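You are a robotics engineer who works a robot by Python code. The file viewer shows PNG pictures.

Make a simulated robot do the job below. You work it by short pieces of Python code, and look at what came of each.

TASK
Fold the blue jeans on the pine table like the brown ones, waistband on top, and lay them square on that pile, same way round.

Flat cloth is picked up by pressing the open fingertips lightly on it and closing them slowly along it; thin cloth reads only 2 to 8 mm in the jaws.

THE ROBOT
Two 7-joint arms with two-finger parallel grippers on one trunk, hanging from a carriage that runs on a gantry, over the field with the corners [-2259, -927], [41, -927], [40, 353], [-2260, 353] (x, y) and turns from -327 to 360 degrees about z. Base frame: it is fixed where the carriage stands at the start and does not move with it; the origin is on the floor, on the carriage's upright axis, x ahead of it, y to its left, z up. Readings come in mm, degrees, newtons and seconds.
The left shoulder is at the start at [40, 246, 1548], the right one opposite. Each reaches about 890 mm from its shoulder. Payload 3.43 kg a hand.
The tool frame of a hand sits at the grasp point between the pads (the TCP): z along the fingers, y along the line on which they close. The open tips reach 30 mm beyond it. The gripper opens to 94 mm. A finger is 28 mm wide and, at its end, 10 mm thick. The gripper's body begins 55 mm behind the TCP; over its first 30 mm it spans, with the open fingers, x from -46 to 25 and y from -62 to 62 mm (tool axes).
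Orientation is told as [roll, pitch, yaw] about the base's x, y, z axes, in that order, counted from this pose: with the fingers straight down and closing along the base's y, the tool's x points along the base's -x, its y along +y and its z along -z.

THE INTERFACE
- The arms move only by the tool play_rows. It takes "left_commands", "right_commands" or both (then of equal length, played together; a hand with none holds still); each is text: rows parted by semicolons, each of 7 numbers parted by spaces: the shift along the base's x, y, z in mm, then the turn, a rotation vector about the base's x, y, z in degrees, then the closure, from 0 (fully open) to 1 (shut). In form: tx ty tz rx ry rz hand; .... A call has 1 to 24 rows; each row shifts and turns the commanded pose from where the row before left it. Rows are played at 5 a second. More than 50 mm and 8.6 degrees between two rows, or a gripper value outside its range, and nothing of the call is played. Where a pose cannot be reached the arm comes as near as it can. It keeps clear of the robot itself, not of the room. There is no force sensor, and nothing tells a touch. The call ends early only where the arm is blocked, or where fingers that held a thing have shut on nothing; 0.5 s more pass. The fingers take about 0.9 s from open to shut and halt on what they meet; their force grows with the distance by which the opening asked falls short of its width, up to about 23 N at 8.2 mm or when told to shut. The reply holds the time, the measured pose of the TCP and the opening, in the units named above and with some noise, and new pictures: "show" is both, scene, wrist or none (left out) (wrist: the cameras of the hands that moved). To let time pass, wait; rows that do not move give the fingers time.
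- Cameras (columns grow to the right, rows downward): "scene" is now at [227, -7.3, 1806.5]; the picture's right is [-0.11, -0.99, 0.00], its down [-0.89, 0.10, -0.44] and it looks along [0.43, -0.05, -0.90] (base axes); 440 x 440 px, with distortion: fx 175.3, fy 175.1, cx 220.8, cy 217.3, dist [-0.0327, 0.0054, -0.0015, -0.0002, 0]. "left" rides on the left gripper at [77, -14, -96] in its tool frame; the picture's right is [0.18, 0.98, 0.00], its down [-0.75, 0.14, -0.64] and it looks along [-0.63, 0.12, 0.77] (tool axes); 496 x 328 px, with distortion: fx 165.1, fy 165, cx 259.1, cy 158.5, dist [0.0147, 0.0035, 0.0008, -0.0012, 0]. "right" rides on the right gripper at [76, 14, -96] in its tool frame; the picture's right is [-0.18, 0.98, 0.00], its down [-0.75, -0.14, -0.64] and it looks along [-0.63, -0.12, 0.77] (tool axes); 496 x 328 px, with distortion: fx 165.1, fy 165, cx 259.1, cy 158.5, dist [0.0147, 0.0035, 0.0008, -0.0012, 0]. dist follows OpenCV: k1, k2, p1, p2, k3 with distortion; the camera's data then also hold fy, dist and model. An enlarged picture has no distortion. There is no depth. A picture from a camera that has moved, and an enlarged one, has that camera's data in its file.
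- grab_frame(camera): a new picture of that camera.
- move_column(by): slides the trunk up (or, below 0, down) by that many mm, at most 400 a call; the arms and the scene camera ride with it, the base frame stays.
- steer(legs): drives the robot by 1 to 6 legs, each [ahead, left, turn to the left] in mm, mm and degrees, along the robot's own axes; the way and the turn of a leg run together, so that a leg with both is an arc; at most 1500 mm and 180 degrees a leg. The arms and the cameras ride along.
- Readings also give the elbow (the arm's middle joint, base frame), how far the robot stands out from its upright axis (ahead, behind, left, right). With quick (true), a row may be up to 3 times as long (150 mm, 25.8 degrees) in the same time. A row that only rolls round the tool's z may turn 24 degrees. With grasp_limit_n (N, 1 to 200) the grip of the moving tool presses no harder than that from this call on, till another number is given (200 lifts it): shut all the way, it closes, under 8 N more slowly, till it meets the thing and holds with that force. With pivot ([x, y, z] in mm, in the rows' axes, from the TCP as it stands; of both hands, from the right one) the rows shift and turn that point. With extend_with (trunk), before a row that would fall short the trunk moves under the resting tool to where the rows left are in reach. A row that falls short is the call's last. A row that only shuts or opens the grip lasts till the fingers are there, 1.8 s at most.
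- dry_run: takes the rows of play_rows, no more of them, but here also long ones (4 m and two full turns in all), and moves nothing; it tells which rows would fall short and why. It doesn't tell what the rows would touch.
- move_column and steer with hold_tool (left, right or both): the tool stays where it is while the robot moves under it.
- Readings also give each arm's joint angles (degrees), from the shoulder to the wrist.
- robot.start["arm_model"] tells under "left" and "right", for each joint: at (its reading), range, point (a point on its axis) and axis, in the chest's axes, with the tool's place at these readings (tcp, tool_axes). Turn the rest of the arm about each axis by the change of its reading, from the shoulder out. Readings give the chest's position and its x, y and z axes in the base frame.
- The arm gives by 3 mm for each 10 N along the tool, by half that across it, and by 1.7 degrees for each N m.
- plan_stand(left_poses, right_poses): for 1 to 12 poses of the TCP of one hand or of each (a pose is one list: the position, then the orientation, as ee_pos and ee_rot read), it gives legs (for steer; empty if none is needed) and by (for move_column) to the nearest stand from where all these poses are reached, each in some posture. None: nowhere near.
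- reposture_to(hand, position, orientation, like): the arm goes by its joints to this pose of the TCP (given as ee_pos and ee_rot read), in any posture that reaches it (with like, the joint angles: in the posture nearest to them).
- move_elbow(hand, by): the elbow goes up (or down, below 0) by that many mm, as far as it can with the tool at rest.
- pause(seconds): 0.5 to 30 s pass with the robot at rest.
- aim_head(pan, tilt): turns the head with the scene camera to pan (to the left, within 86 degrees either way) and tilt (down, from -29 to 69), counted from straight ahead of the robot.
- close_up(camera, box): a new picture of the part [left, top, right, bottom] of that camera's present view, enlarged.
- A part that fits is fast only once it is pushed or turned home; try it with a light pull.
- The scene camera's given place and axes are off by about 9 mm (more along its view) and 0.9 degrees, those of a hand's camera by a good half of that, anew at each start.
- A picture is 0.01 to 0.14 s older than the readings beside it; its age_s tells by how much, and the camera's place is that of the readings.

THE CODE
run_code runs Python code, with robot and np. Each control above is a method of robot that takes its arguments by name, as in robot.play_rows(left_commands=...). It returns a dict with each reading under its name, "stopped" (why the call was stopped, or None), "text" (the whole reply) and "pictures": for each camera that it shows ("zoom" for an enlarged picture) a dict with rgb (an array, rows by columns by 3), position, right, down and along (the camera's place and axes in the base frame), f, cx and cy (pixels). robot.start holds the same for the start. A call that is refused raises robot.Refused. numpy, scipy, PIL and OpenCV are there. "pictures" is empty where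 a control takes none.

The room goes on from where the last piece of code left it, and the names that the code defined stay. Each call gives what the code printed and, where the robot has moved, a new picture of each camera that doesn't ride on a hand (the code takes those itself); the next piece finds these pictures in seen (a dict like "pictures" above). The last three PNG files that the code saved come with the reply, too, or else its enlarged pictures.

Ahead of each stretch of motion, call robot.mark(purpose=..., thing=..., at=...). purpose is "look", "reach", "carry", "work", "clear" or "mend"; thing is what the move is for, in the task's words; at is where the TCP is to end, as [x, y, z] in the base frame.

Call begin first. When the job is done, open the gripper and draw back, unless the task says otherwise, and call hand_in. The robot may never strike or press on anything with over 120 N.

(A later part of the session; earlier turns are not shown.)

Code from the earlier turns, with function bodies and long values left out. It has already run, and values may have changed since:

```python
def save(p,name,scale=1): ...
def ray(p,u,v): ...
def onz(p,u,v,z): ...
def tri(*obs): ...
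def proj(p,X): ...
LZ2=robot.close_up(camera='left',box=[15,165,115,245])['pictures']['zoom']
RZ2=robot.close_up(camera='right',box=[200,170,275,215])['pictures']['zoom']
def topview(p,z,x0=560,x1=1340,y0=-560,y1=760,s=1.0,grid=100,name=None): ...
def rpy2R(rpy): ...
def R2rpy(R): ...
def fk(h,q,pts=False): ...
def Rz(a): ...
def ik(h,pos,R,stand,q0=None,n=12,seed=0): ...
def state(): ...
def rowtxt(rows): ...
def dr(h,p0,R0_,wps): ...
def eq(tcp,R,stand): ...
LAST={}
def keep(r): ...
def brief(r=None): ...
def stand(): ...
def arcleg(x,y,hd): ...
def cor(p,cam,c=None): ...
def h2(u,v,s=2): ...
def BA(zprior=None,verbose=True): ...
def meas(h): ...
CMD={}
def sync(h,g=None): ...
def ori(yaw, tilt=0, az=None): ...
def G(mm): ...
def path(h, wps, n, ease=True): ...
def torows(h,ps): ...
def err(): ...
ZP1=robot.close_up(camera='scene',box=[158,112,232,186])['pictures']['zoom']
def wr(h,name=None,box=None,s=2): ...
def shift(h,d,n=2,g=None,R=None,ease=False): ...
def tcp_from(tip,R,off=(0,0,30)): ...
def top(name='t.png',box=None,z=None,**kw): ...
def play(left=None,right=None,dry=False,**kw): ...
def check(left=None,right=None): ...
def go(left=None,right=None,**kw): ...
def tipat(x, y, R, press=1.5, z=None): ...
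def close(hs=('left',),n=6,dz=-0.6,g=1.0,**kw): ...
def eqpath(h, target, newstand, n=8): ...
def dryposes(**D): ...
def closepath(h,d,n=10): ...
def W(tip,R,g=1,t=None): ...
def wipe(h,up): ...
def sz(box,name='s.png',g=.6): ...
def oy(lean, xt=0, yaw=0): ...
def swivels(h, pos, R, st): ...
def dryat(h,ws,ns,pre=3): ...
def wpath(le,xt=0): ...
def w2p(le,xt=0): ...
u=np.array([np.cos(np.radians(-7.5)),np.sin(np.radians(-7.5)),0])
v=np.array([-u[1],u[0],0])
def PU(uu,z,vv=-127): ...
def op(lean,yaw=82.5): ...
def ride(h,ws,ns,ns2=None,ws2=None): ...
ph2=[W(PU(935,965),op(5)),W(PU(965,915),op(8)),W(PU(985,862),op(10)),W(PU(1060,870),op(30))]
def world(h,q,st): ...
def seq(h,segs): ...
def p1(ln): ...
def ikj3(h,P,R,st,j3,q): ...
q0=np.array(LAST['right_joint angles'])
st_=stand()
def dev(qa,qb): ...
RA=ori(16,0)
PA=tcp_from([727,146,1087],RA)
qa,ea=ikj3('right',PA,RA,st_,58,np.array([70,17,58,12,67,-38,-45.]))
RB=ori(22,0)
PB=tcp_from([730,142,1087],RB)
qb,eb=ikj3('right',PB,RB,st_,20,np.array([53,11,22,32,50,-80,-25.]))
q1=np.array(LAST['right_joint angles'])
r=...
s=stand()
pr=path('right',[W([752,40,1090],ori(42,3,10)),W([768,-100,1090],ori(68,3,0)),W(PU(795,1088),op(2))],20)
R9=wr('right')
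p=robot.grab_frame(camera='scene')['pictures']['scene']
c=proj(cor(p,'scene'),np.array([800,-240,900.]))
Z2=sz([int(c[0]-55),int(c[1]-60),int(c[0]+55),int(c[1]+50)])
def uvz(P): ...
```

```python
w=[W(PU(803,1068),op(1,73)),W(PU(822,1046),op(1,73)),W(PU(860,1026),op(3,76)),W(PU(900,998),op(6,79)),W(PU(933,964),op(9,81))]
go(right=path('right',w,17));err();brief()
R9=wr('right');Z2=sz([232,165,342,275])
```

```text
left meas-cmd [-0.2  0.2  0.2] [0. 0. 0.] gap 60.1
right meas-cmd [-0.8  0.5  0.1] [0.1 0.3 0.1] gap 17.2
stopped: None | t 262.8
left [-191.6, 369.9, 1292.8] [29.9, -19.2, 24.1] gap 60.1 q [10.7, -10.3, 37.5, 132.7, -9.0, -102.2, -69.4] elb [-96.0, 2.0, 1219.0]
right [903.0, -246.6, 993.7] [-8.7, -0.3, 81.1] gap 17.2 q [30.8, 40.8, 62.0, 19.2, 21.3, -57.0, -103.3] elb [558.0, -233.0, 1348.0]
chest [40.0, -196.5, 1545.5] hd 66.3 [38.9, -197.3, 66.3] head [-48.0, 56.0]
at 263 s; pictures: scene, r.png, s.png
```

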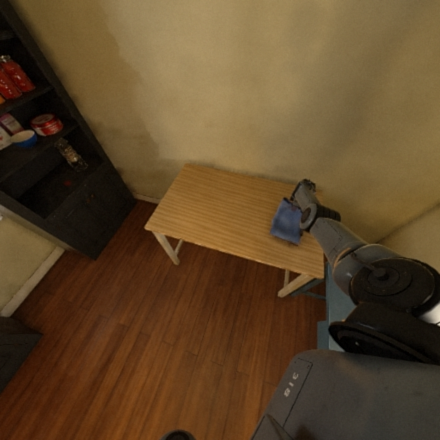

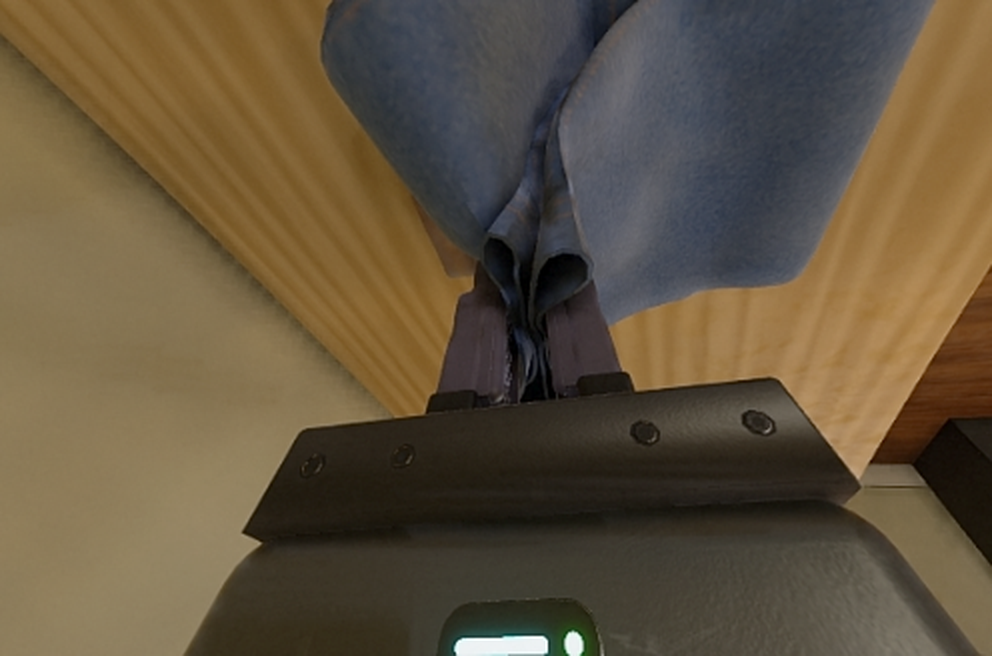

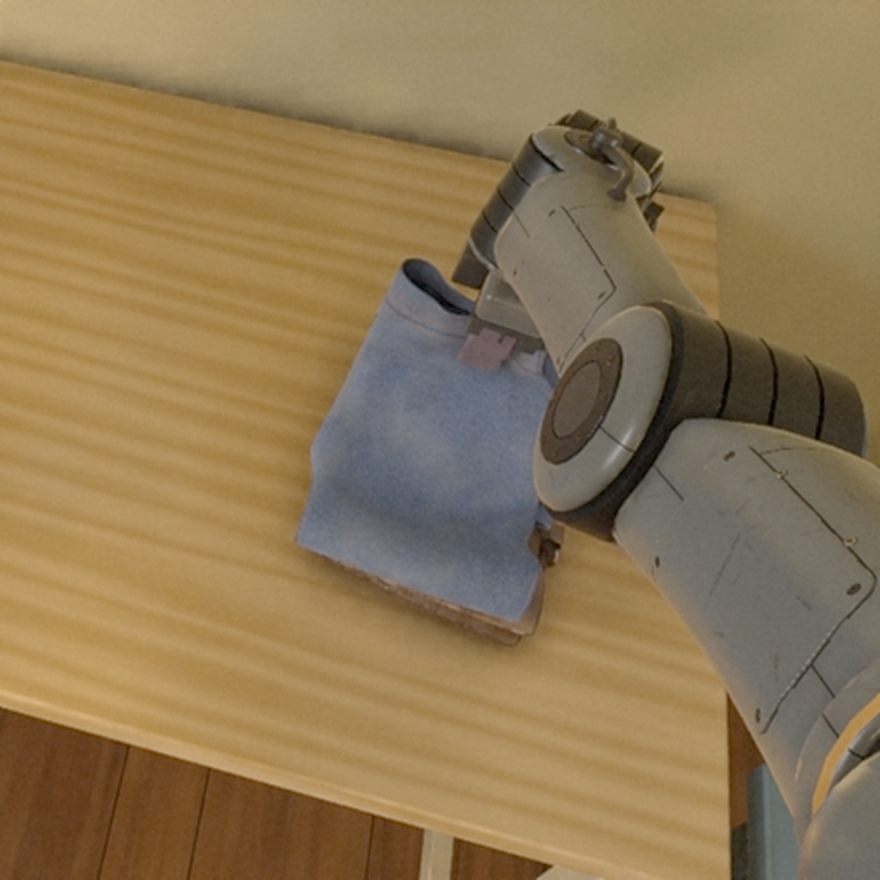

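```python
print('blue',uvz(onz(Z2,*h2(297,543),855)),uvz(onz(Z2,*h2(410,585),855)),uvz(onz(Z2,*h2(521,620),855)),'pile',uvz(onz(Z2,*h2(530,634),838)))
brief(robot.move_column(by=-245,hold_tool='right'));sync('left');sync('right')
p=robot.grab_frame(camera='scene')['pictures']['scene'];c=proj(cor(p,'scene'),np.array([860,-240,880.]));print(c)
Z2=sz([int(c[0]-60),int(c[1]-60),int(c[0]+60),int(c[1]+60)])
```

```text
blue [779. -48. 855.] [ 779. -138.  855.] [ 785. -221.  855.] pile [ 787. -234.  838.]
stopped: None | t 267.7
left [-191.4, 370.1, 1048.0] [29.9, -19.2, 24.1] gap 60.1 q [10.7, -10.3, 37.5, 132.7, -9.1, -102.2, -69.3] elb [-96.0, 2.0, 975.0]
right [903.5, -246.7, 993.8] [-9.2, -0.2, 80.9] gap 17.2 q [19.4, 43.0, 41.7, 64.8, 49.9, -105.7, -116.9] elb [547.0, -267.0, 1089.0]
chest [40.0, -196.6, 1301.0] hd 66.3 [38.9, -197.3, 66.3] head [-48.0, 56.0]
[301.74382555 197.07336512]
at 268 s; pictures: scene, s.png
```

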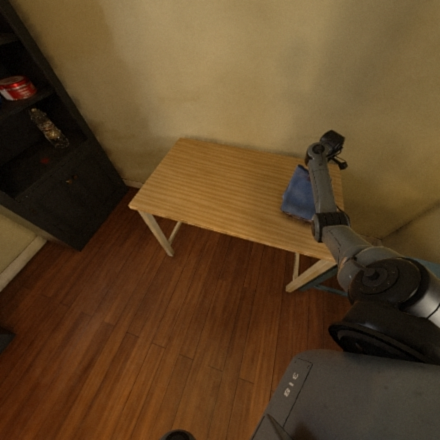

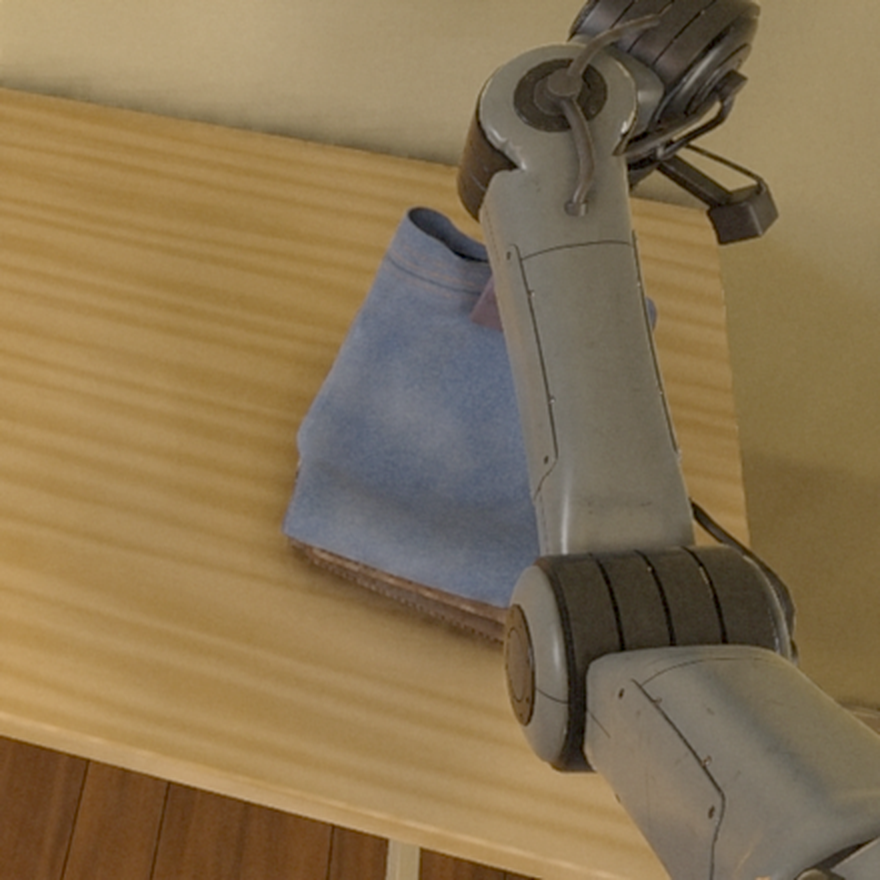

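```python
R9=wr('right')
tip=CMD['right'][0]+CMD['right'][1]@np.array([0,0,30]);print(uvz(tip))
for uv in((322,45),(335,3),(350,115)):
    o,d=ray(R9,*h2(*uv))
    for t in (110,140,170,200): P=o+d*t;print(uv,t,uvz(P-tip),np.linalg.norm(P-tip).round())
```

```text
[ 933. -127.  964.]
(322, 45) 110 [ 27. -81.  30.] 90.0
(322, 45) 140 [ 43. -83.   5.] 94.0
(322, 45) 170 [ 60. -86. -20.] 106.0
(322, 45) 200 [ 76. -88. -45.] 125.0
(335, 3) 110 [ 21. -87.  27.] 93.0
(335, 3) 140 [ 36. -91.   1.] 98.0
(335, 3) 170 [ 51. -95. -25.] 110.0
(335, 3) 200 [ 66. -98. -50.] 129.0
(350, 115) 110 [ 28. -67.  30.] 79.0
(350, 115) 140 [ 45. -66.   5.] 80.0
(350, 115) 170 [ 61. -64. -20.] 91.0
(350, 115) 200 [ 78. -63. -44.] 110.0
at 268 s; pictures: r.png
```

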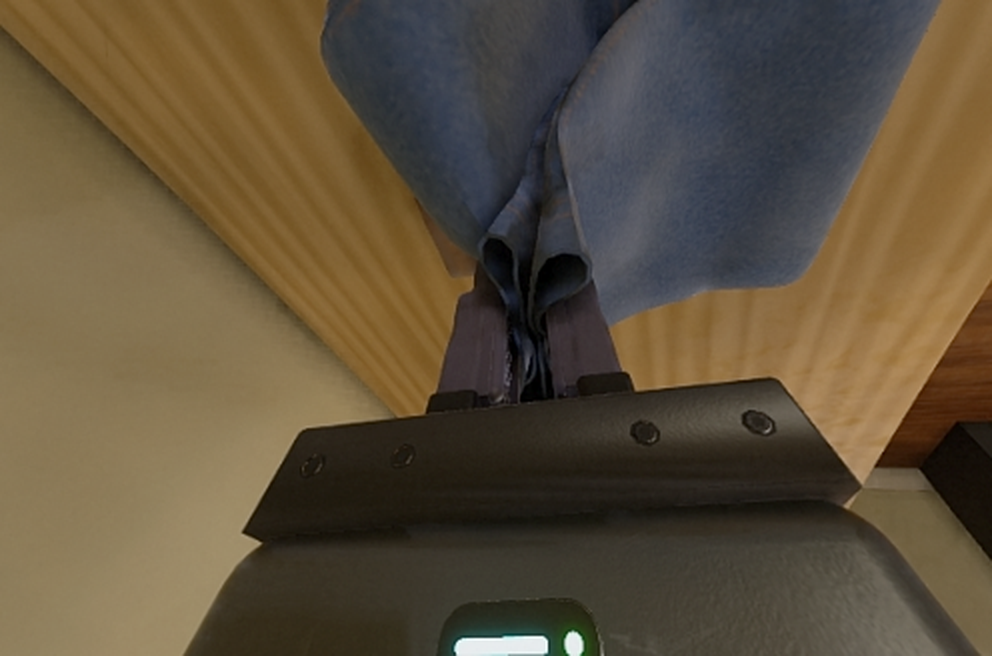

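```python
w=[W(PU(962,930,-126),op(10,82)),W(PU(984,893,-125),op(11,82.5)),W(PU(993,861,-125),op(11,82.5))]
dryposes(right=w+[W(PU(1000,868,-125),op(14),G(36)),W(PU(1035,868,-125),op(24),G(36)),W(PU(1068,868,-125),op(33),G(36)),W(PU(1060,915,-125),op(33),G(36))])
go(right=path('right',w,11));err();brief()
R9=wr('right');Z2=sz([245,150,355,260])
```

```text
every row is in reach
FELL SHORT right []
left meas-cmd [ 1.6 -0.1 -0.9] [ 0.  -0.1 -0. ] gap 60.1
right meas-cmd [0. 0. 0.] [0. 0. 0.] gap 18.3
stopped: None | t 270.2
left [-189.8, 370.0, 1047.1] [29.9, -19.3, 24.1] gap 60.1 q [10.6, -10.4, 37.6, 132.7, -9.1, -102.0, -69.4] elb [-96.0, 1.0, 975.0]
right [965.4, -253.0, 900.5] [-10.7, 0.0, 82.6] gap 18.3 q [37.0, 46.0, 51.0, 31.0, 30.2, -74.4, -110.8] elb [579.0, -229.0, 1139.0]
chest [41.3, -196.5, 1301.5] hd 66.3 [38.8, -197.3, 66.3] head [-48.0, 56.0]
at 270 s; pictures: scene, r.png, s.png
```

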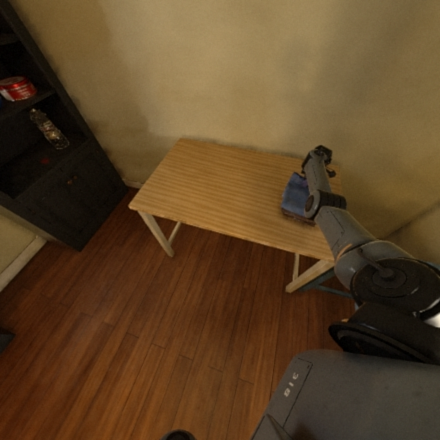

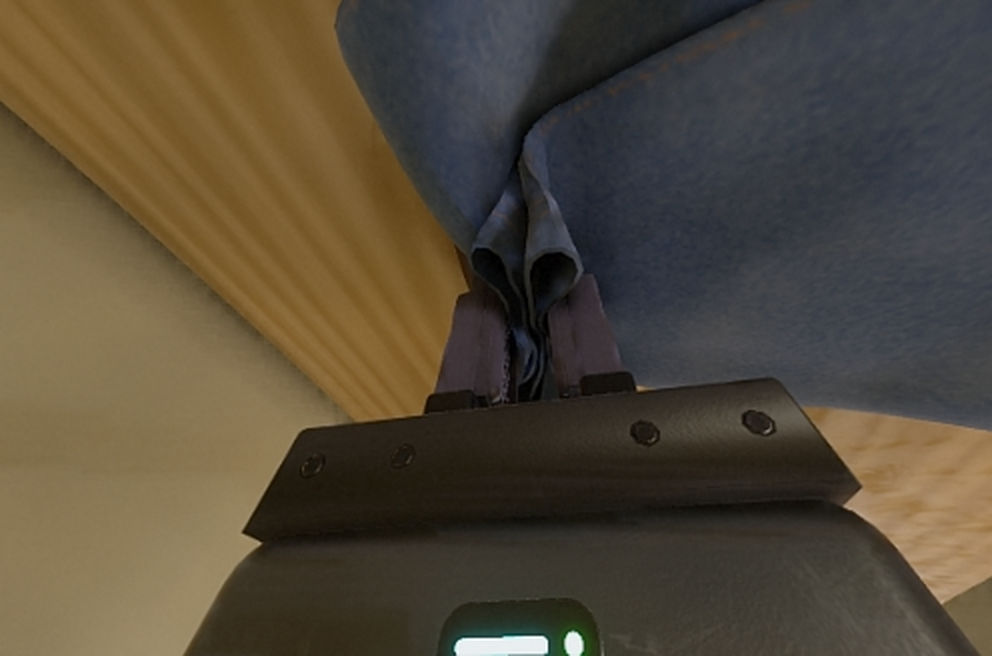

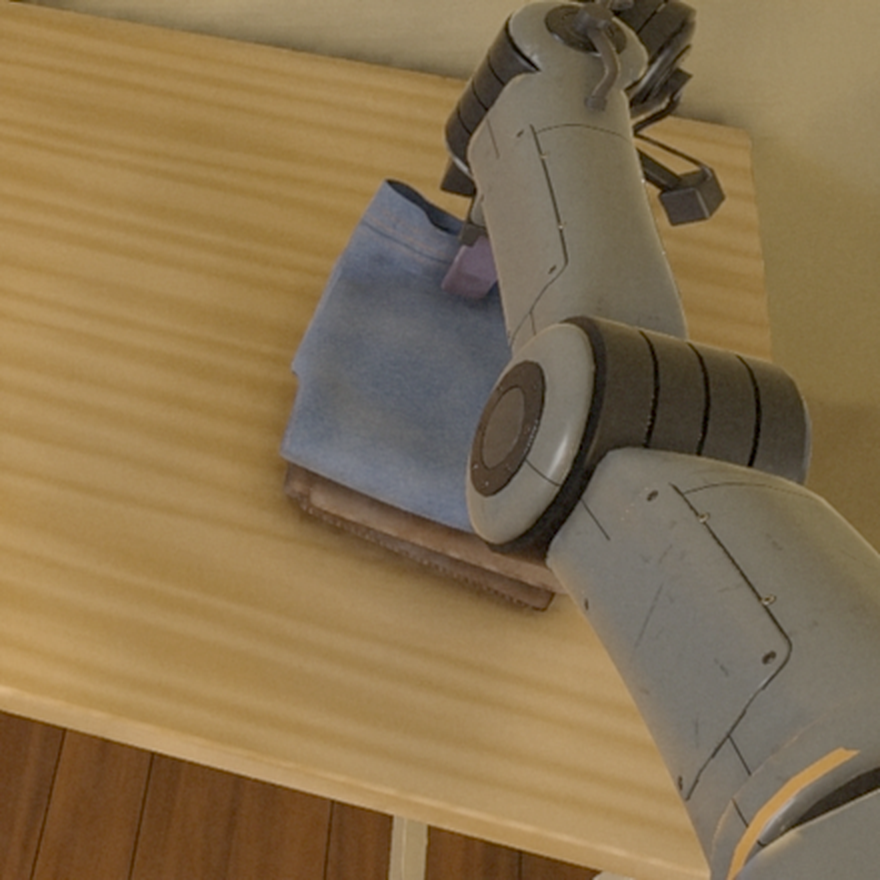

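```python
CMD['right']=[w[-1][0].copy(),w[-1][1],1.0]
play(right=shift('right',[0,0,10],n=2));err();brief()
Z3=sz([265,185,338,258])
R9=wr('right')
```

```text
left meas-cmd [ 0.5 -0.2 -0.3] [0. 0. 0.] gap 60.1
right meas-cmd [0.8 0.4 2.8] [0.  0.1 0.2] gap 17.9
stopped: None | t 271.0
left [-190.9, 369.9, 1047.7] [29.9, -19.2, 24.1] gap 60.1 q [10.7, -10.3, 37.5, 132.7, -9.1, -102.2, -69.4] elb [-96.0, 2.0, 975.0]
right [963.3, -252.4, 903.2] [-10.9, 0.0, 82.7] gap 17.9 q [36.4, 45.5, 50.9, 32.8, 31.0, -75.5, -111.4] elb [577.0, -228.0, 1135.0]
chest [40.4, -196.6, 1301.0] hd 66.3 [38.9, -197.3, 66.3] head [-48.0, 56.0]
at 271 s; pictures: scene, s.png, r.png
```

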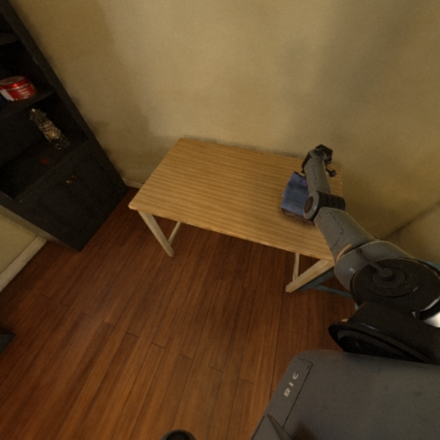

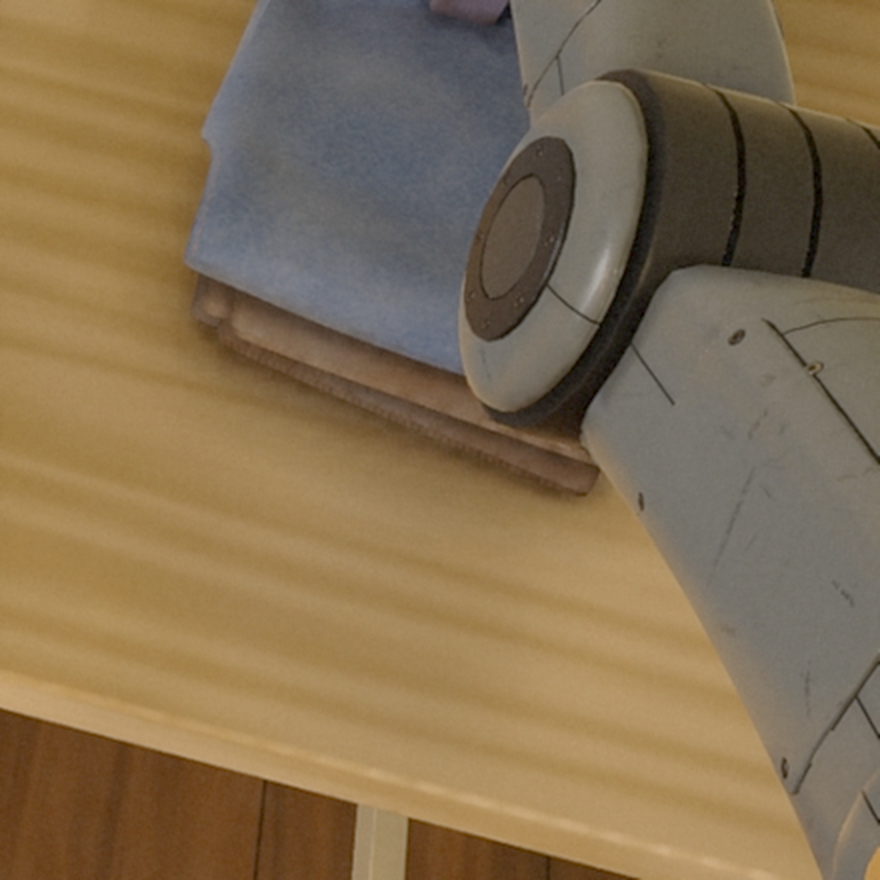

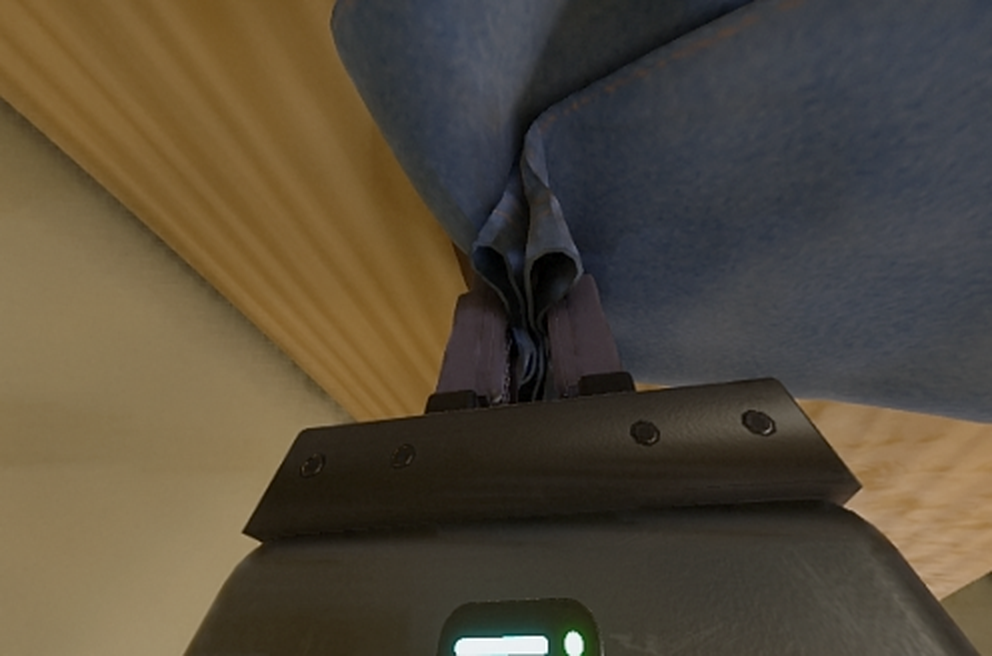

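```python
X,e=tri((cor(RZ2,'right'),*h2(578,315)),(cor(LZ2,'left'),*h2(252,168)),(cor(ZP1,'scene'),*h2(447,640)));print('top ply near-left corner',X,e,uvz(X))
X,e=tri((cor(LZ2,'left'),*h2(415,305)),(cor(ZP1,'scene'),*h2(322,570)));print('crotch notch',X,e,uvz(X))
for z in (845,852): print('pile near edge',z,uvz(onz(Z3,*h2(225,335),z)),uvz(onz(Z3,*h2(560,450),z)))
for z in (860,868,876): print('blue near edge',z,uvz(onz(Z3,*h2(186,265),z)),uvz(onz(Z3,*h2(320,325),z)),uvz(onz(Z3,*h2(462,375),z)),'crotch',uvz(onz(Z3,*h2(203,137),z+8)))
for z in (860,875,890): print('hand cam corner',z,uvz(onz(R9,*h2(333,20),z)),uvz(onz(R9,*h2(400,170),z)))
```

```text
top ply near-left corner [ 772.4 -174.8  839.8] [0.3, 1.3, 1.4] [789. -72. 840.]
crotch notch [ 840.8 -159.4  843.1] [1.2, 1.2] [854. -48. 843.]
pile near edge 845 [778. -69. 845.] [ 778. -208.  845.]
pile near edge 852 [772. -68. 852.] [ 772. -206.  852.]
blue near edge 860 [795. -44. 860.] [ 787. -103.  860.] [ 786. -161.  860.] crotch [862. -32. 868.]
blue near edge 868 [788. -43. 868.] [ 781. -102.  868.] [ 779. -159.  868.] crotch [854. -32. 876.]
blue near edge 876 [781. -43. 876.] [ 774. -100.  876.] [ 773. -158.  876.] crotch [846. -32. 884.]
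hand cam corner 860 [1045. -213.  860.] [1043. -165.  860.]
hand cam corner 875 [1036. -211.  875.] [1034. -169.  875.]
hand cam corner 890 [1026. -210.  890.] [1024. -173.  890.]
at 271 s; pictures: none, as the robot has not moved
```

```python
robot.mark(purpose='clear',thing='folded blue jeans',at=[1010,-262,955])
P_=lambda uu,z:PU(uu,z,-125)
pr=path('right',[W(P_(993,877),op(11),G(24),.1),W(P_(998,880),op(13),G(40),.28),W(P_(1030,881),op(22),G(40),.5),W(P_(1064,882),op(31),G(38),.72),W(P_(1066,905),op(32),G(38),.84),W(P_(1030,940),op(26),G(50),1)],17,ease=False)
go(right=pr);err();brief()
R9=wr('right');Z2=sz([245,150,355,260])
```

```text
left meas-cmd [-0.1 -0.1 -0.1] [0. 0. 0.] gap 60.1
right meas-cmd [ 0.2  0.4 -0.5] [ 0.2 -0.   0.2] gap 50.3
stopped: None | t 274.8
left [-191.5, 370.0, 1047.9] [29.9, -19.2, 24.1] gap 60.1 q [10.6, -10.3, 37.5, 132.7, -9.1, -102.0, -69.4] elb [-96.0, 1.0, 975.0]
right [992.0, -256.3, 966.5] [-26.0, -0.2, 82.7] gap 50.3 q [32.6, 40.6, 53.2, 50.6, 33.6, -71.8, -115.0] elb [559.0, -221.0, 1109.0]
chest [40.1, -196.5, 1301.8] hd 66.3 [38.9, -197.3, 66.3] head [-48.0, 56.0]
at 275 s; pictures: scene, r.png, s.png
```

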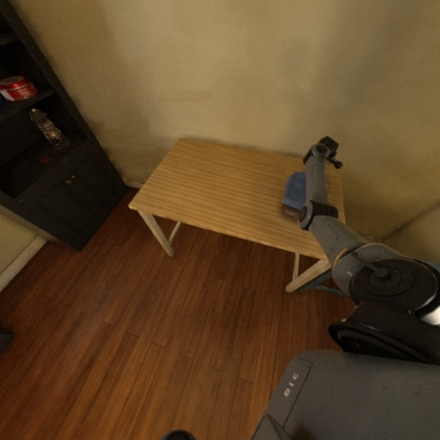

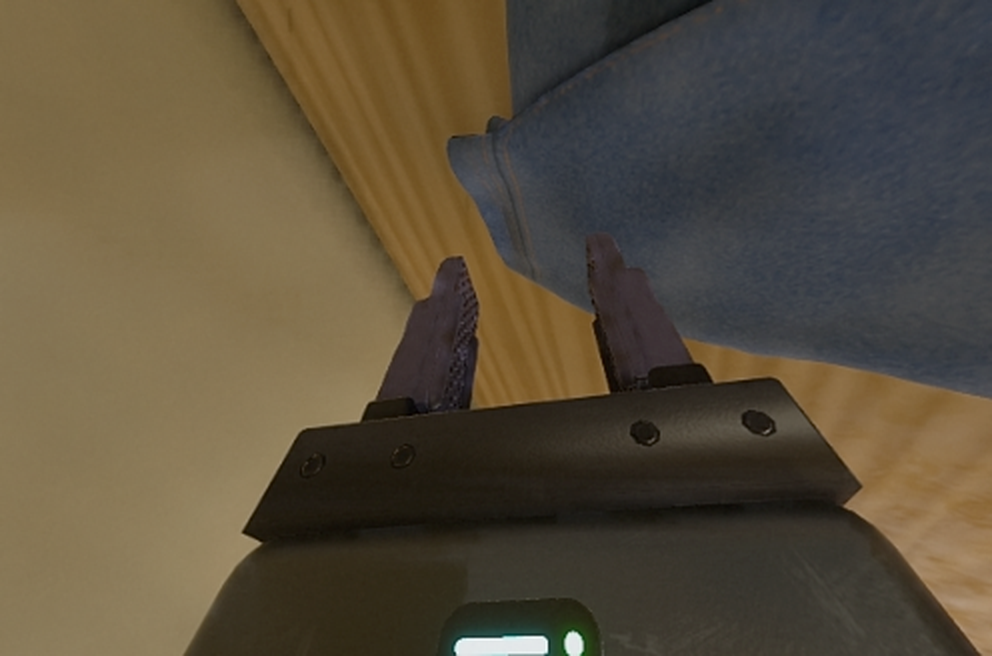

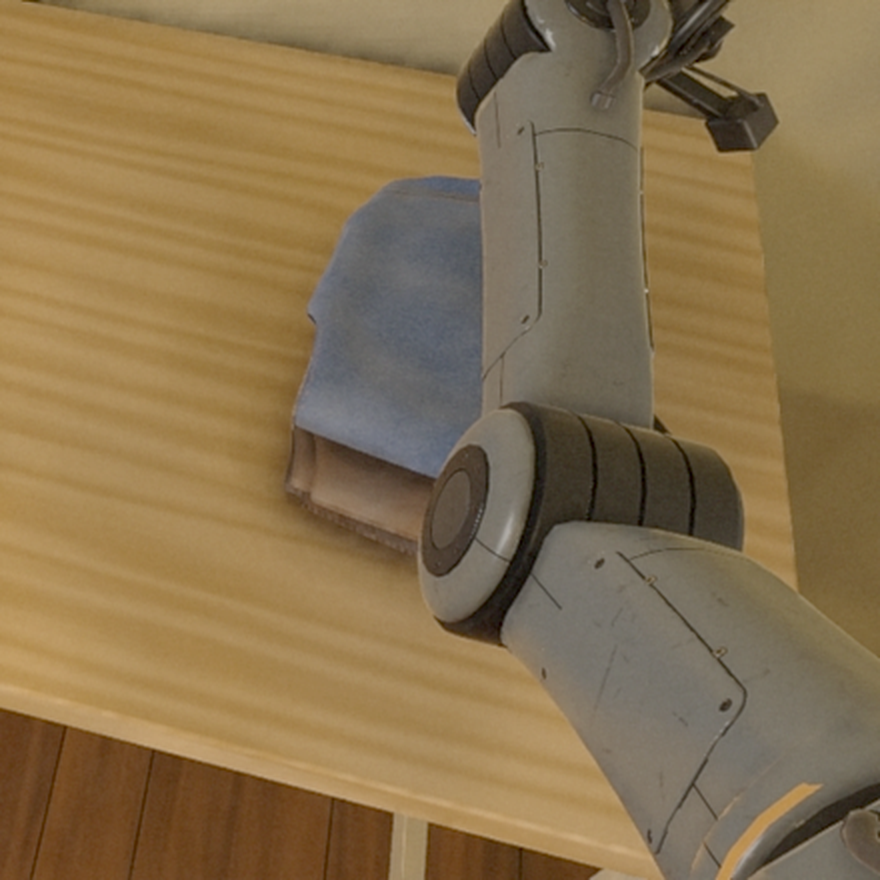

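```python
R10=R9
robot.mark(purpose='mend',thing='folded blue jeans',at=[745,-240,905])
pr=path('right',[W(PU(900,965,-135),op(36),G(56)),W(PU(765,925,-140),op(52),G(60))],14)
go(right=pr);err();brief()
R9=wr('right');Z2=sz([245,150,355,260])
```

```text
left meas-cmd [ 0.2 -0.4 -0.3] [0. 0. 0.] gap 60.1
right meas-cmd [-0.  -0.1 -0.1] [0.  0.1 0.1] gap 59.3
stopped: None | t 278.3
left [-191.2, 369.7, 1047.7] [29.9, -19.2, 24.1] gap 60.1 q [10.7, -10.3, 37.5, 132.7, -9.1, -102.1, -69.4] elb [-96.0, 1.0, 975.0]
right [716.7, -235.7, 943.4] [-51.9, 0.0, 82.6] gap 59.3 q [-4.1, -13.1, 51.8, 124.6, 35.5, -55.2, -111.0] elb [231.0, -242.0, 965.0]
chest [40.3, -196.7, 1301.5] hd 66.3 [38.9, -197.3, 66.3] head [-48.0, 56.0]
at 278 s; pictures: scene, r.png, s.png
```

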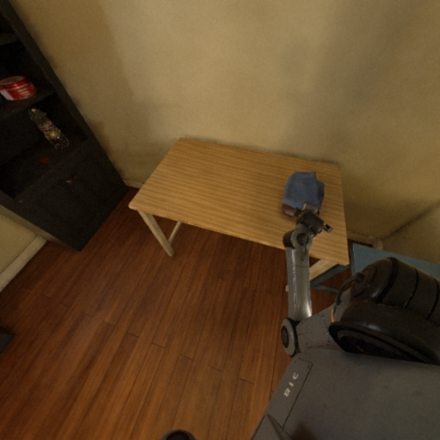

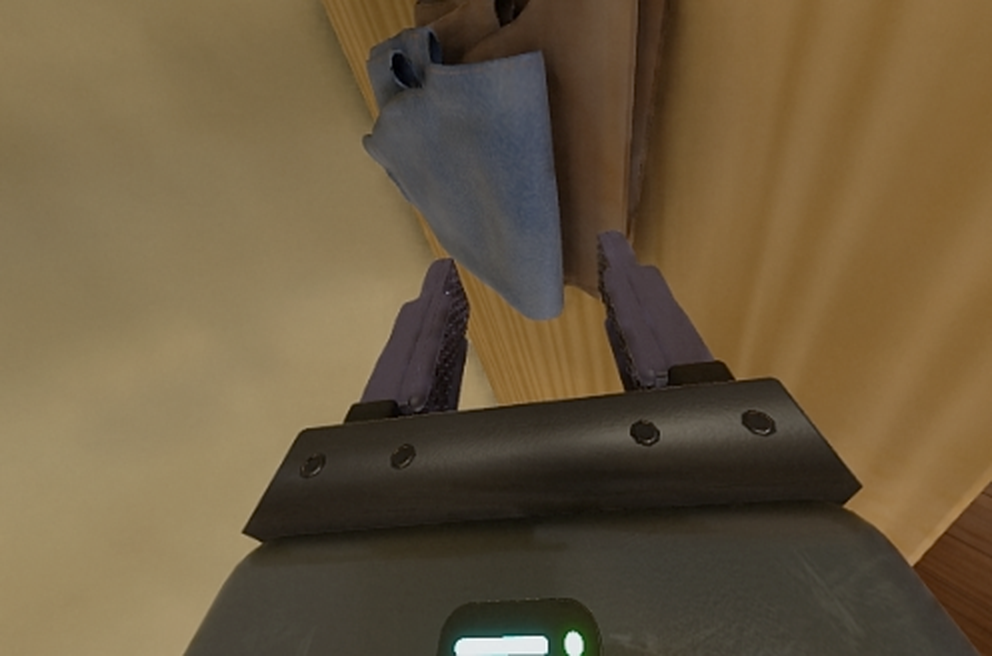

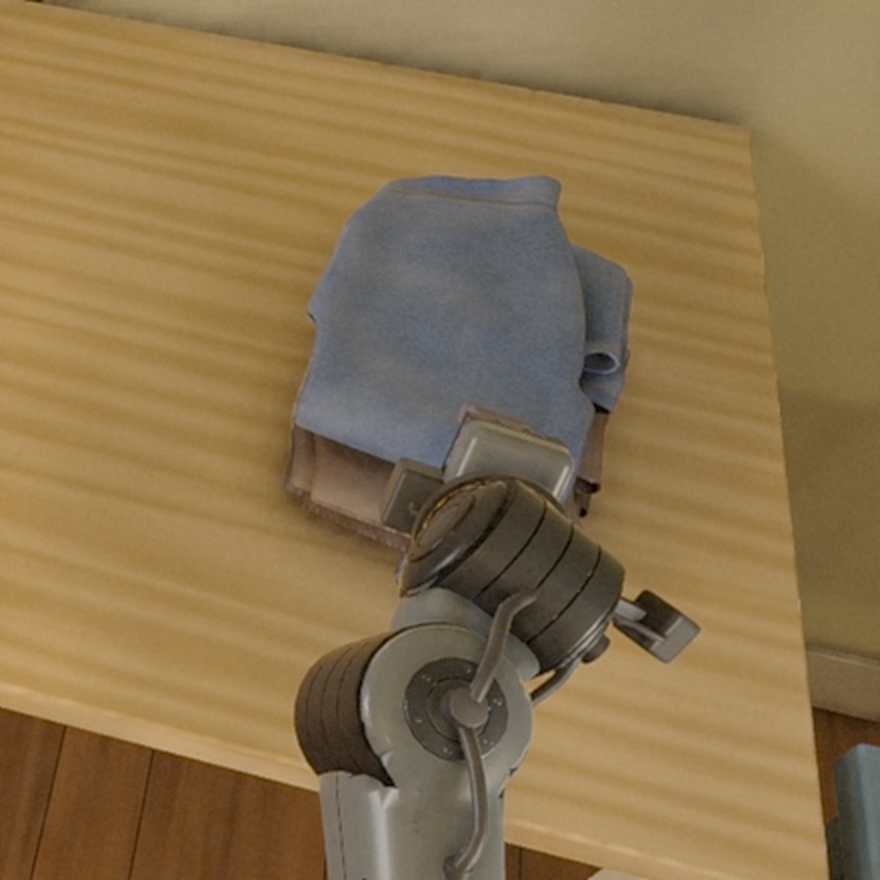

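```python
for nm,a1,a2 in(('near left',(555,317),(297,425)),('waist right',(365,142),(556,180)),('hemfold right',(372,48),(630,278)),('hem loop',(398,52),(617,362))):
    X,e=tri((R9,*h2(*a1)),(Z2,*h2(*a2)));print(nm,uvz(X),e)
for z in (860,870,880): print(z,'near right',uvz(onz(R9,*h2(542,52),z)),'mid',uvz(onz(R9,*h2(555,180),z)),'waist (earlier cam)',uvz(onz(R10,*h2(448,140),z)),uvz(onz(R10,*h2(505,265),z)))
print('pile near',uvz(onz(R9,*h2(637,10),838)),uvz(onz(R9,*h2(628,200),838)))
topview(Z2,865,x0=720,x1=1140,y0=-440,y1=-100,s=2.1,grid=50,name='tp.png');
```

```text
near left [815. -47. 873.] [1.7, 1.7]
waist right [1101. -159.  886.] [1.8, 1.8]
hemfold right [1063. -232.  852.] [0.4, 0.4]
hem loop [ 948. -223.  877.] [2.1, 2.1]
860 near right [ 814. -207.  860.] mid [ 815. -147.  860.] waist (earlier cam) [1115. -158.  860.] [1096.  -67.  860.]
870 near right [ 803. -207.  870.] mid [ 803. -152.  870.] waist (earlier cam) [1107. -160.  870.] [1089.  -74.  870.]
880 near right [ 791. -208.  880.] mid [ 792. -157.  880.] waist (earlier cam) [1099. -162.  880.] [1082.  -81.  880.]
pile near [ 778. -213.  838.] [ 779. -133.  838.]
at 278 s; pictures: tp.png
```

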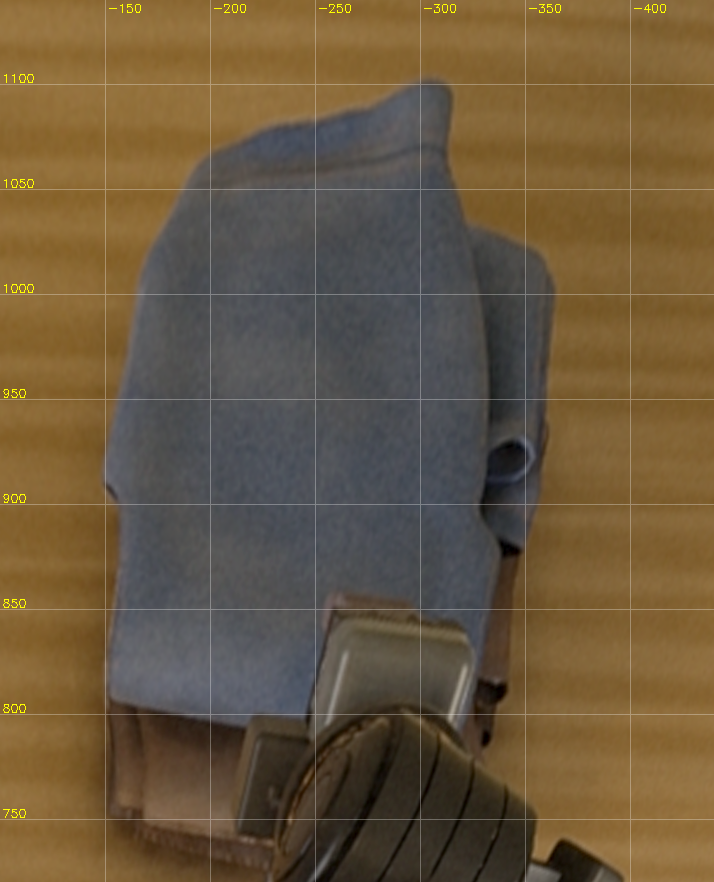

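```python
def jaw(ulow,zlow,gap,lean,vv,yaw=82.5):
    l=np.radians(lean);return PU(ulow+gap/2*np.cos(l),zlow+gap/2*np.sin(l),vv),op(lean,yaw)
t0,Rj=jaw(806,858,70,30,-130)
t1,_=jaw(806,858,40,30,-130);t2,_=jaw(806,858,13,30,-130)
pr=path('right',[W(t0-Rj[:,2]*38,Rj,G(70),.6),W(t0,Rj,G(70),1)],10)
t3,R3j=jaw(795,862,13,52,-142)
dryposes(right=pr+[W(t1,Rj),W(t2,Rj),W(t3,R3j),W(t3-R3j[:,2]*60,R3j)])
go(right=pr);err();brief()
R9=wr('right')
```

```text
every row is in reach
left meas-cmd [ 0.3 -0.5 -0.5] [0. 0. 0.] gap 60.1
right meas-cmd [-0.  -0.2 -0.2] [-0.3  0.3  0.3] gap 71.0
stopped: None | t 280.9
left [-191.1, 369.6, 1047.5] [29.9, -19.2, 24.1] gap 60.1 q [10.6, -10.3, 37.5, 132.7, -9.1, -102.1, -69.4] elb [-96.0, 1.0, 975.0]
right [797.3, -236.3, 901.3] [-29.7, 0.3, 82.8] gap 71.0 q [6.6, 10.1, 51.4, 99.0, 55.4, -78.2, -125.7] elb [381.0, -240.0, 977.0]
chest [40.3, -196.8, 1301.4] hd 66.3 [38.9, -197.3, 66.3] head [-48.0, 56.0]
at 281 s; pictures: scene, r.png
```

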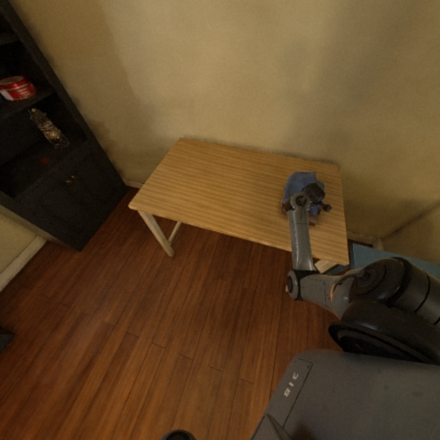

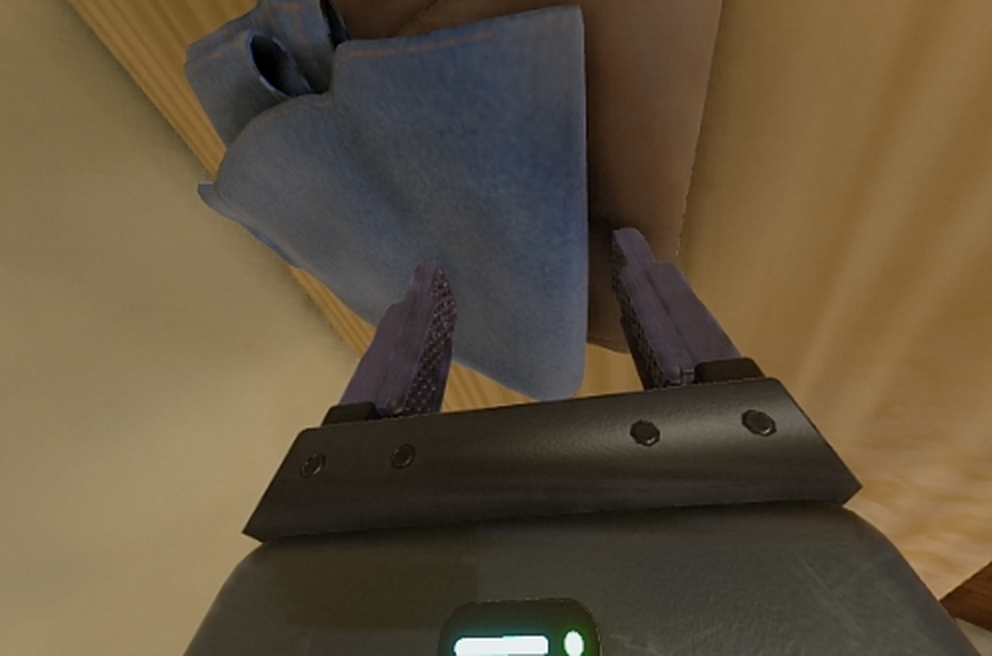

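```python
ta,_=jaw(812,856.5,64,30,-130);t1,_=jaw(813,856.5,40,30,-130);t2,_=jaw(813,857,13,30,-130)
pr=path('right',[W(ta,Rj,G(64),.15),W(t1,Rj,G(40),.48),W(t2,Rj,G(13),.85),W(t2+[0,0,.3],Rj,1,1)],11,ease=False);pr+=[pr[-1]]
play(right=pr);err();brief()
R9=wr('right');Z2=sz([245,150,355,260])
```

```text
left meas-cmd [ 1.1 -0.3 -0.5] [0. 0. 0.] gap 60.1
right meas-cmd [ 2.  -0.4  2.6] [-0.  -0.3  0.1] gap 9.0
stopped: None | t 284.6
left [-190.3, 369.8, 1047.5] [29.9, -19.2, 24.1] gap 60.1 q [10.7, -10.3, 37.5, 132.7, -9.1, -102.1, -69.4] elb [-96.0, 1.0, 975.0]
right [781.8, -234.2, 889.1] [-30.3, 0.0, 82.6] gap 9.0 q [6.4, 5.9, 53.0, 101.4, 53.4, -75.5, -125.3] elb [359.0, -231.0, 971.0]
chest [40.9, -196.6, 1301.4] hd 66.3 [38.9, -197.3, 66.3] head [-48.0, 56.0]
at 285 s; pictures: scene, r.png, s.png
```

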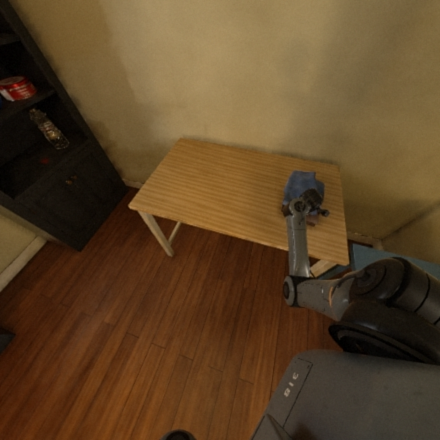

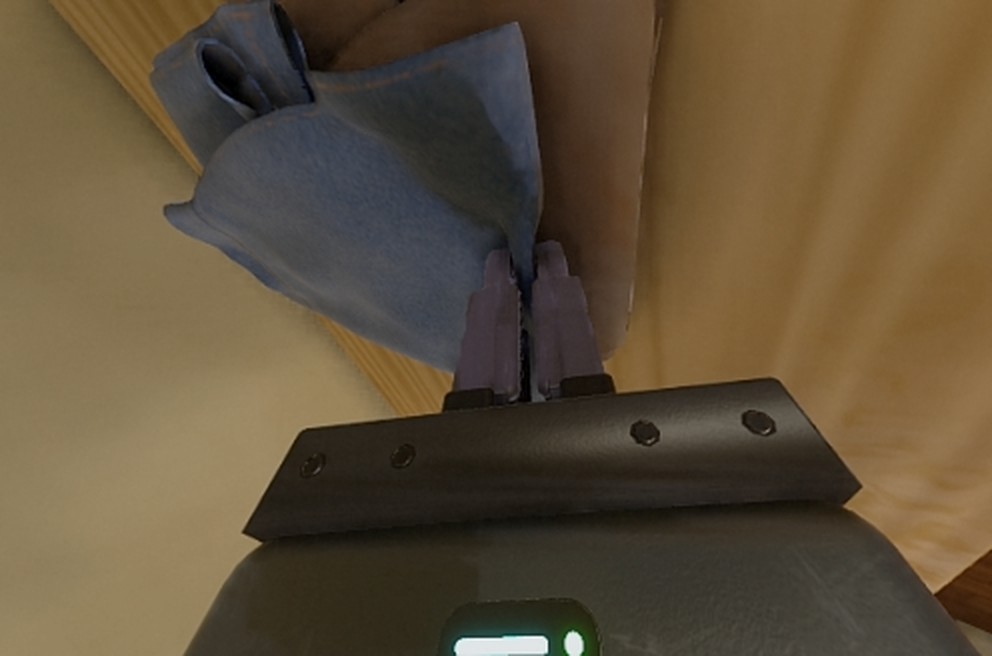

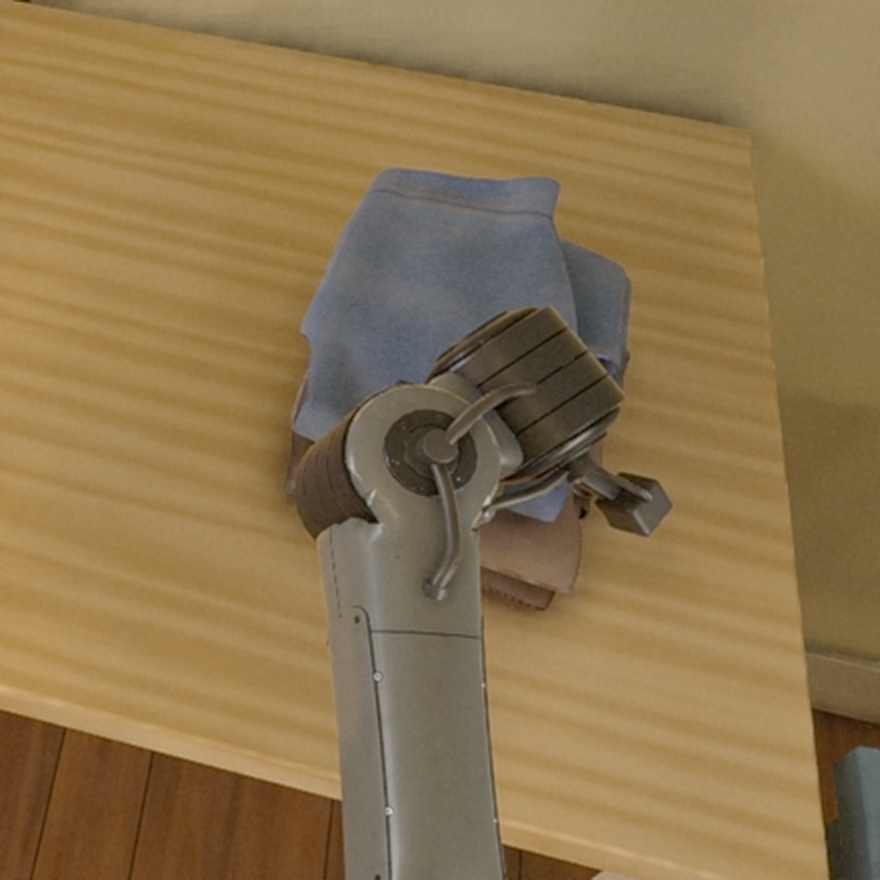

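```python
for nm,a1,a2 in(('waist right',(165,207),(557,181)),('hemfold right',(152,68),(630,278)),('near right',(517,24),(555,520))):
    X,e=tri((R9,*h2(*a1)),(Z2,*h2(*a2)));print(nm,uvz(X),e)
for z in (865,875,885): print(z,'waist left',uvz(onz(Z2,*h2(383,170),z)),'crotch',uvz(onz(Z2,*h2(300,333),z)),'near left',uvz(onz(Z2,*h2(293,432),z)))
print('pile near right',uvz(onz(Z2,*h2(570,592),838)))
```

```text
waist right [1087. -158.  898.] [0.4, 0.4]
hemfold right [1053. -227.  862.] [1.3, 1.3]
near right [ 797. -206.  882.] [0.5, 0.5]
865 waist left [1090.  -46.  865.] crotch [902. -29. 865.] near left [815. -46. 865.]
875 waist left [1077.  -46.  875.] crotch [892. -29. 875.] near left [806. -45. 875.]
885 waist left [1065.  -45.  885.] crotch [881. -28. 885.] near left [797. -45. 885.]
pile near right [ 785. -235.  838.]
at 285 s; pictures: none, as the robot has not moved
```

```python
tip=CMD['right'][0]+CMD['right'][1]@np.array([0,0,30]);print(uvz(tip))
pr=path('right',[W(PU(816,869,-132),op(35,83)),W(PU(803,871,-140),op(46,84.5)),W(PU(793,868,-145),op(54,85))],11)
go(right=pr);err();brief()
R9=wr('right');Z2=sz([245,150,355,260])
```

```text
[ 819. -130.  861.]
left meas-cmd [ 0.4 -0.1 -0.3] [0. 0. 0.] gap 60.1
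right meas-cmd [ 1.  -0.   0.5] [0.1 0.3 0.2] gap 7.8
stopped: None | t 287.8
left [-191.0, 370.0, 1047.7] [29.9, -19.2, 24.1] gap 60.1 q [10.6, -10.3, 37.5, 132.7, -9.1, -102.0, -69.4] elb [-96.0, 1.0, 975.0]
right [744.2, -244.1, 886.1] [-53.7, 2.0, 84.2] gap 7.8 q [-12.5, -6.9, 49.0, 113.2, 24.4, -47.3, -91.9] elb [245.0, -301.0, 966.0]
chest [40.4, -196.5, 1301.6] hd 66.3 [38.9, -197.3, 66.3] head [-48.0, 56.0]
at 288 s; pictures: scene, r.png, s.png
```

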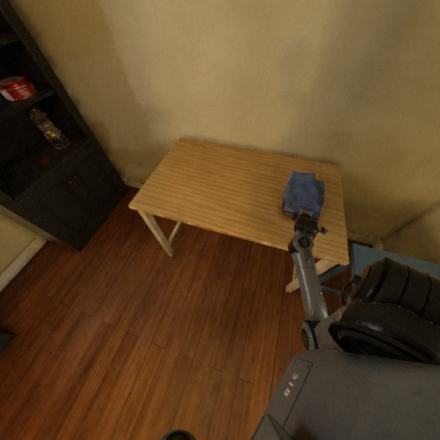

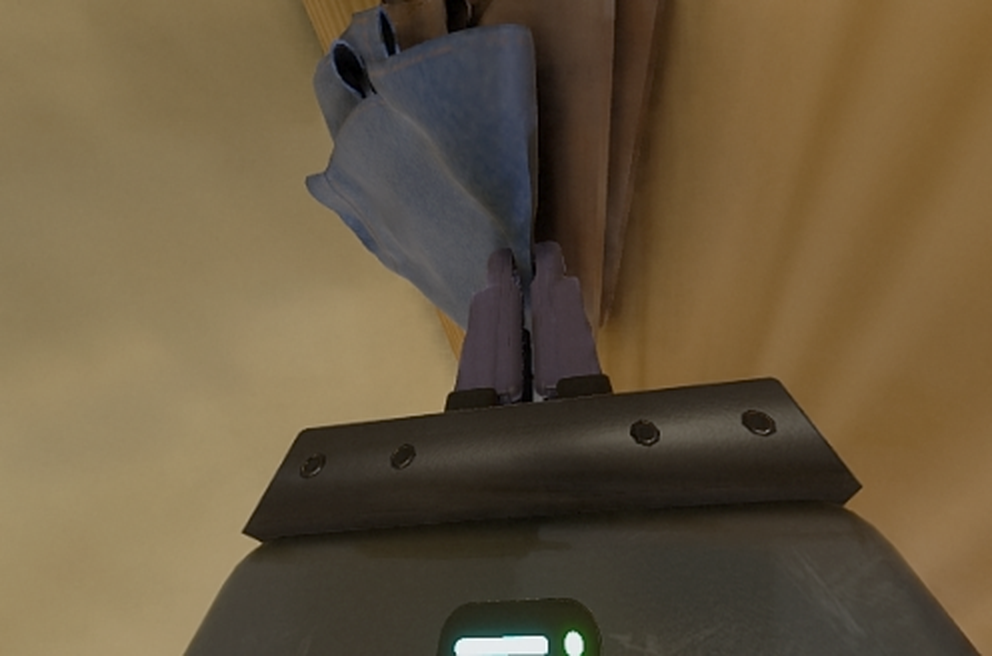

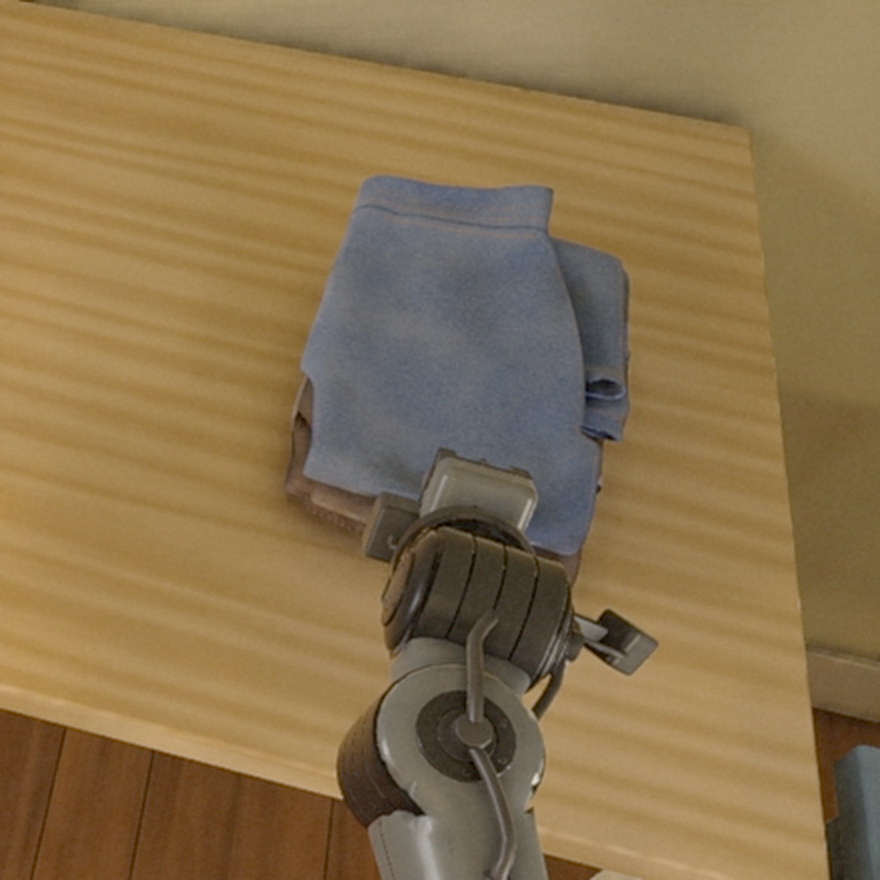

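```python
for nm,a1,a2 in(('waist right',(306,180),(551,188)),('hemfold right',(315,72),(624,268)),('near right',(528,28),(575,553)),('lower hem',(381,8),(620,437))):
    X,e=tri((R9,*h2(*a1)),(Z2,*h2(*a2)));print(nm,uvz(X),e)
for z in (865,875,885): print(z,'waist left',uvz(onz(Z2,*h2(367,179),z)),'crotch',uvz(onz(Z2,*h2(301,370),z)),'near left',uvz(onz(Z2,*h2(304,474),z)))
print('pile near left',uvz(onz(Z2,*h2(311,503),838)),uvz(onz(Z2,*h2(294,420),842)))
```

```text
waist right [1050. -151.  917.] [0.8, 0.8]
hemfold right [1046. -220.  873.] [0.1, 0.1]
near right [ 793. -223.  860.] [3.9, 3.9]
lower hem [ 903. -239.  859.] [1.4, 1.4]
865 waist left [1074.  -37.  865.] crotch [868. -38. 865.] near left [783. -60. 865.]
875 waist left [1062.  -37.  875.] crotch [859. -37. 875.] near left [774. -60. 875.]
885 waist left [1049.  -36.  885.] crotch [849. -37. 885.] near left [766. -59. 885.]
pile near left [785. -73. 838.] [845. -45. 842.]
at 288 s; pictures: none, as the robot has not moved
```

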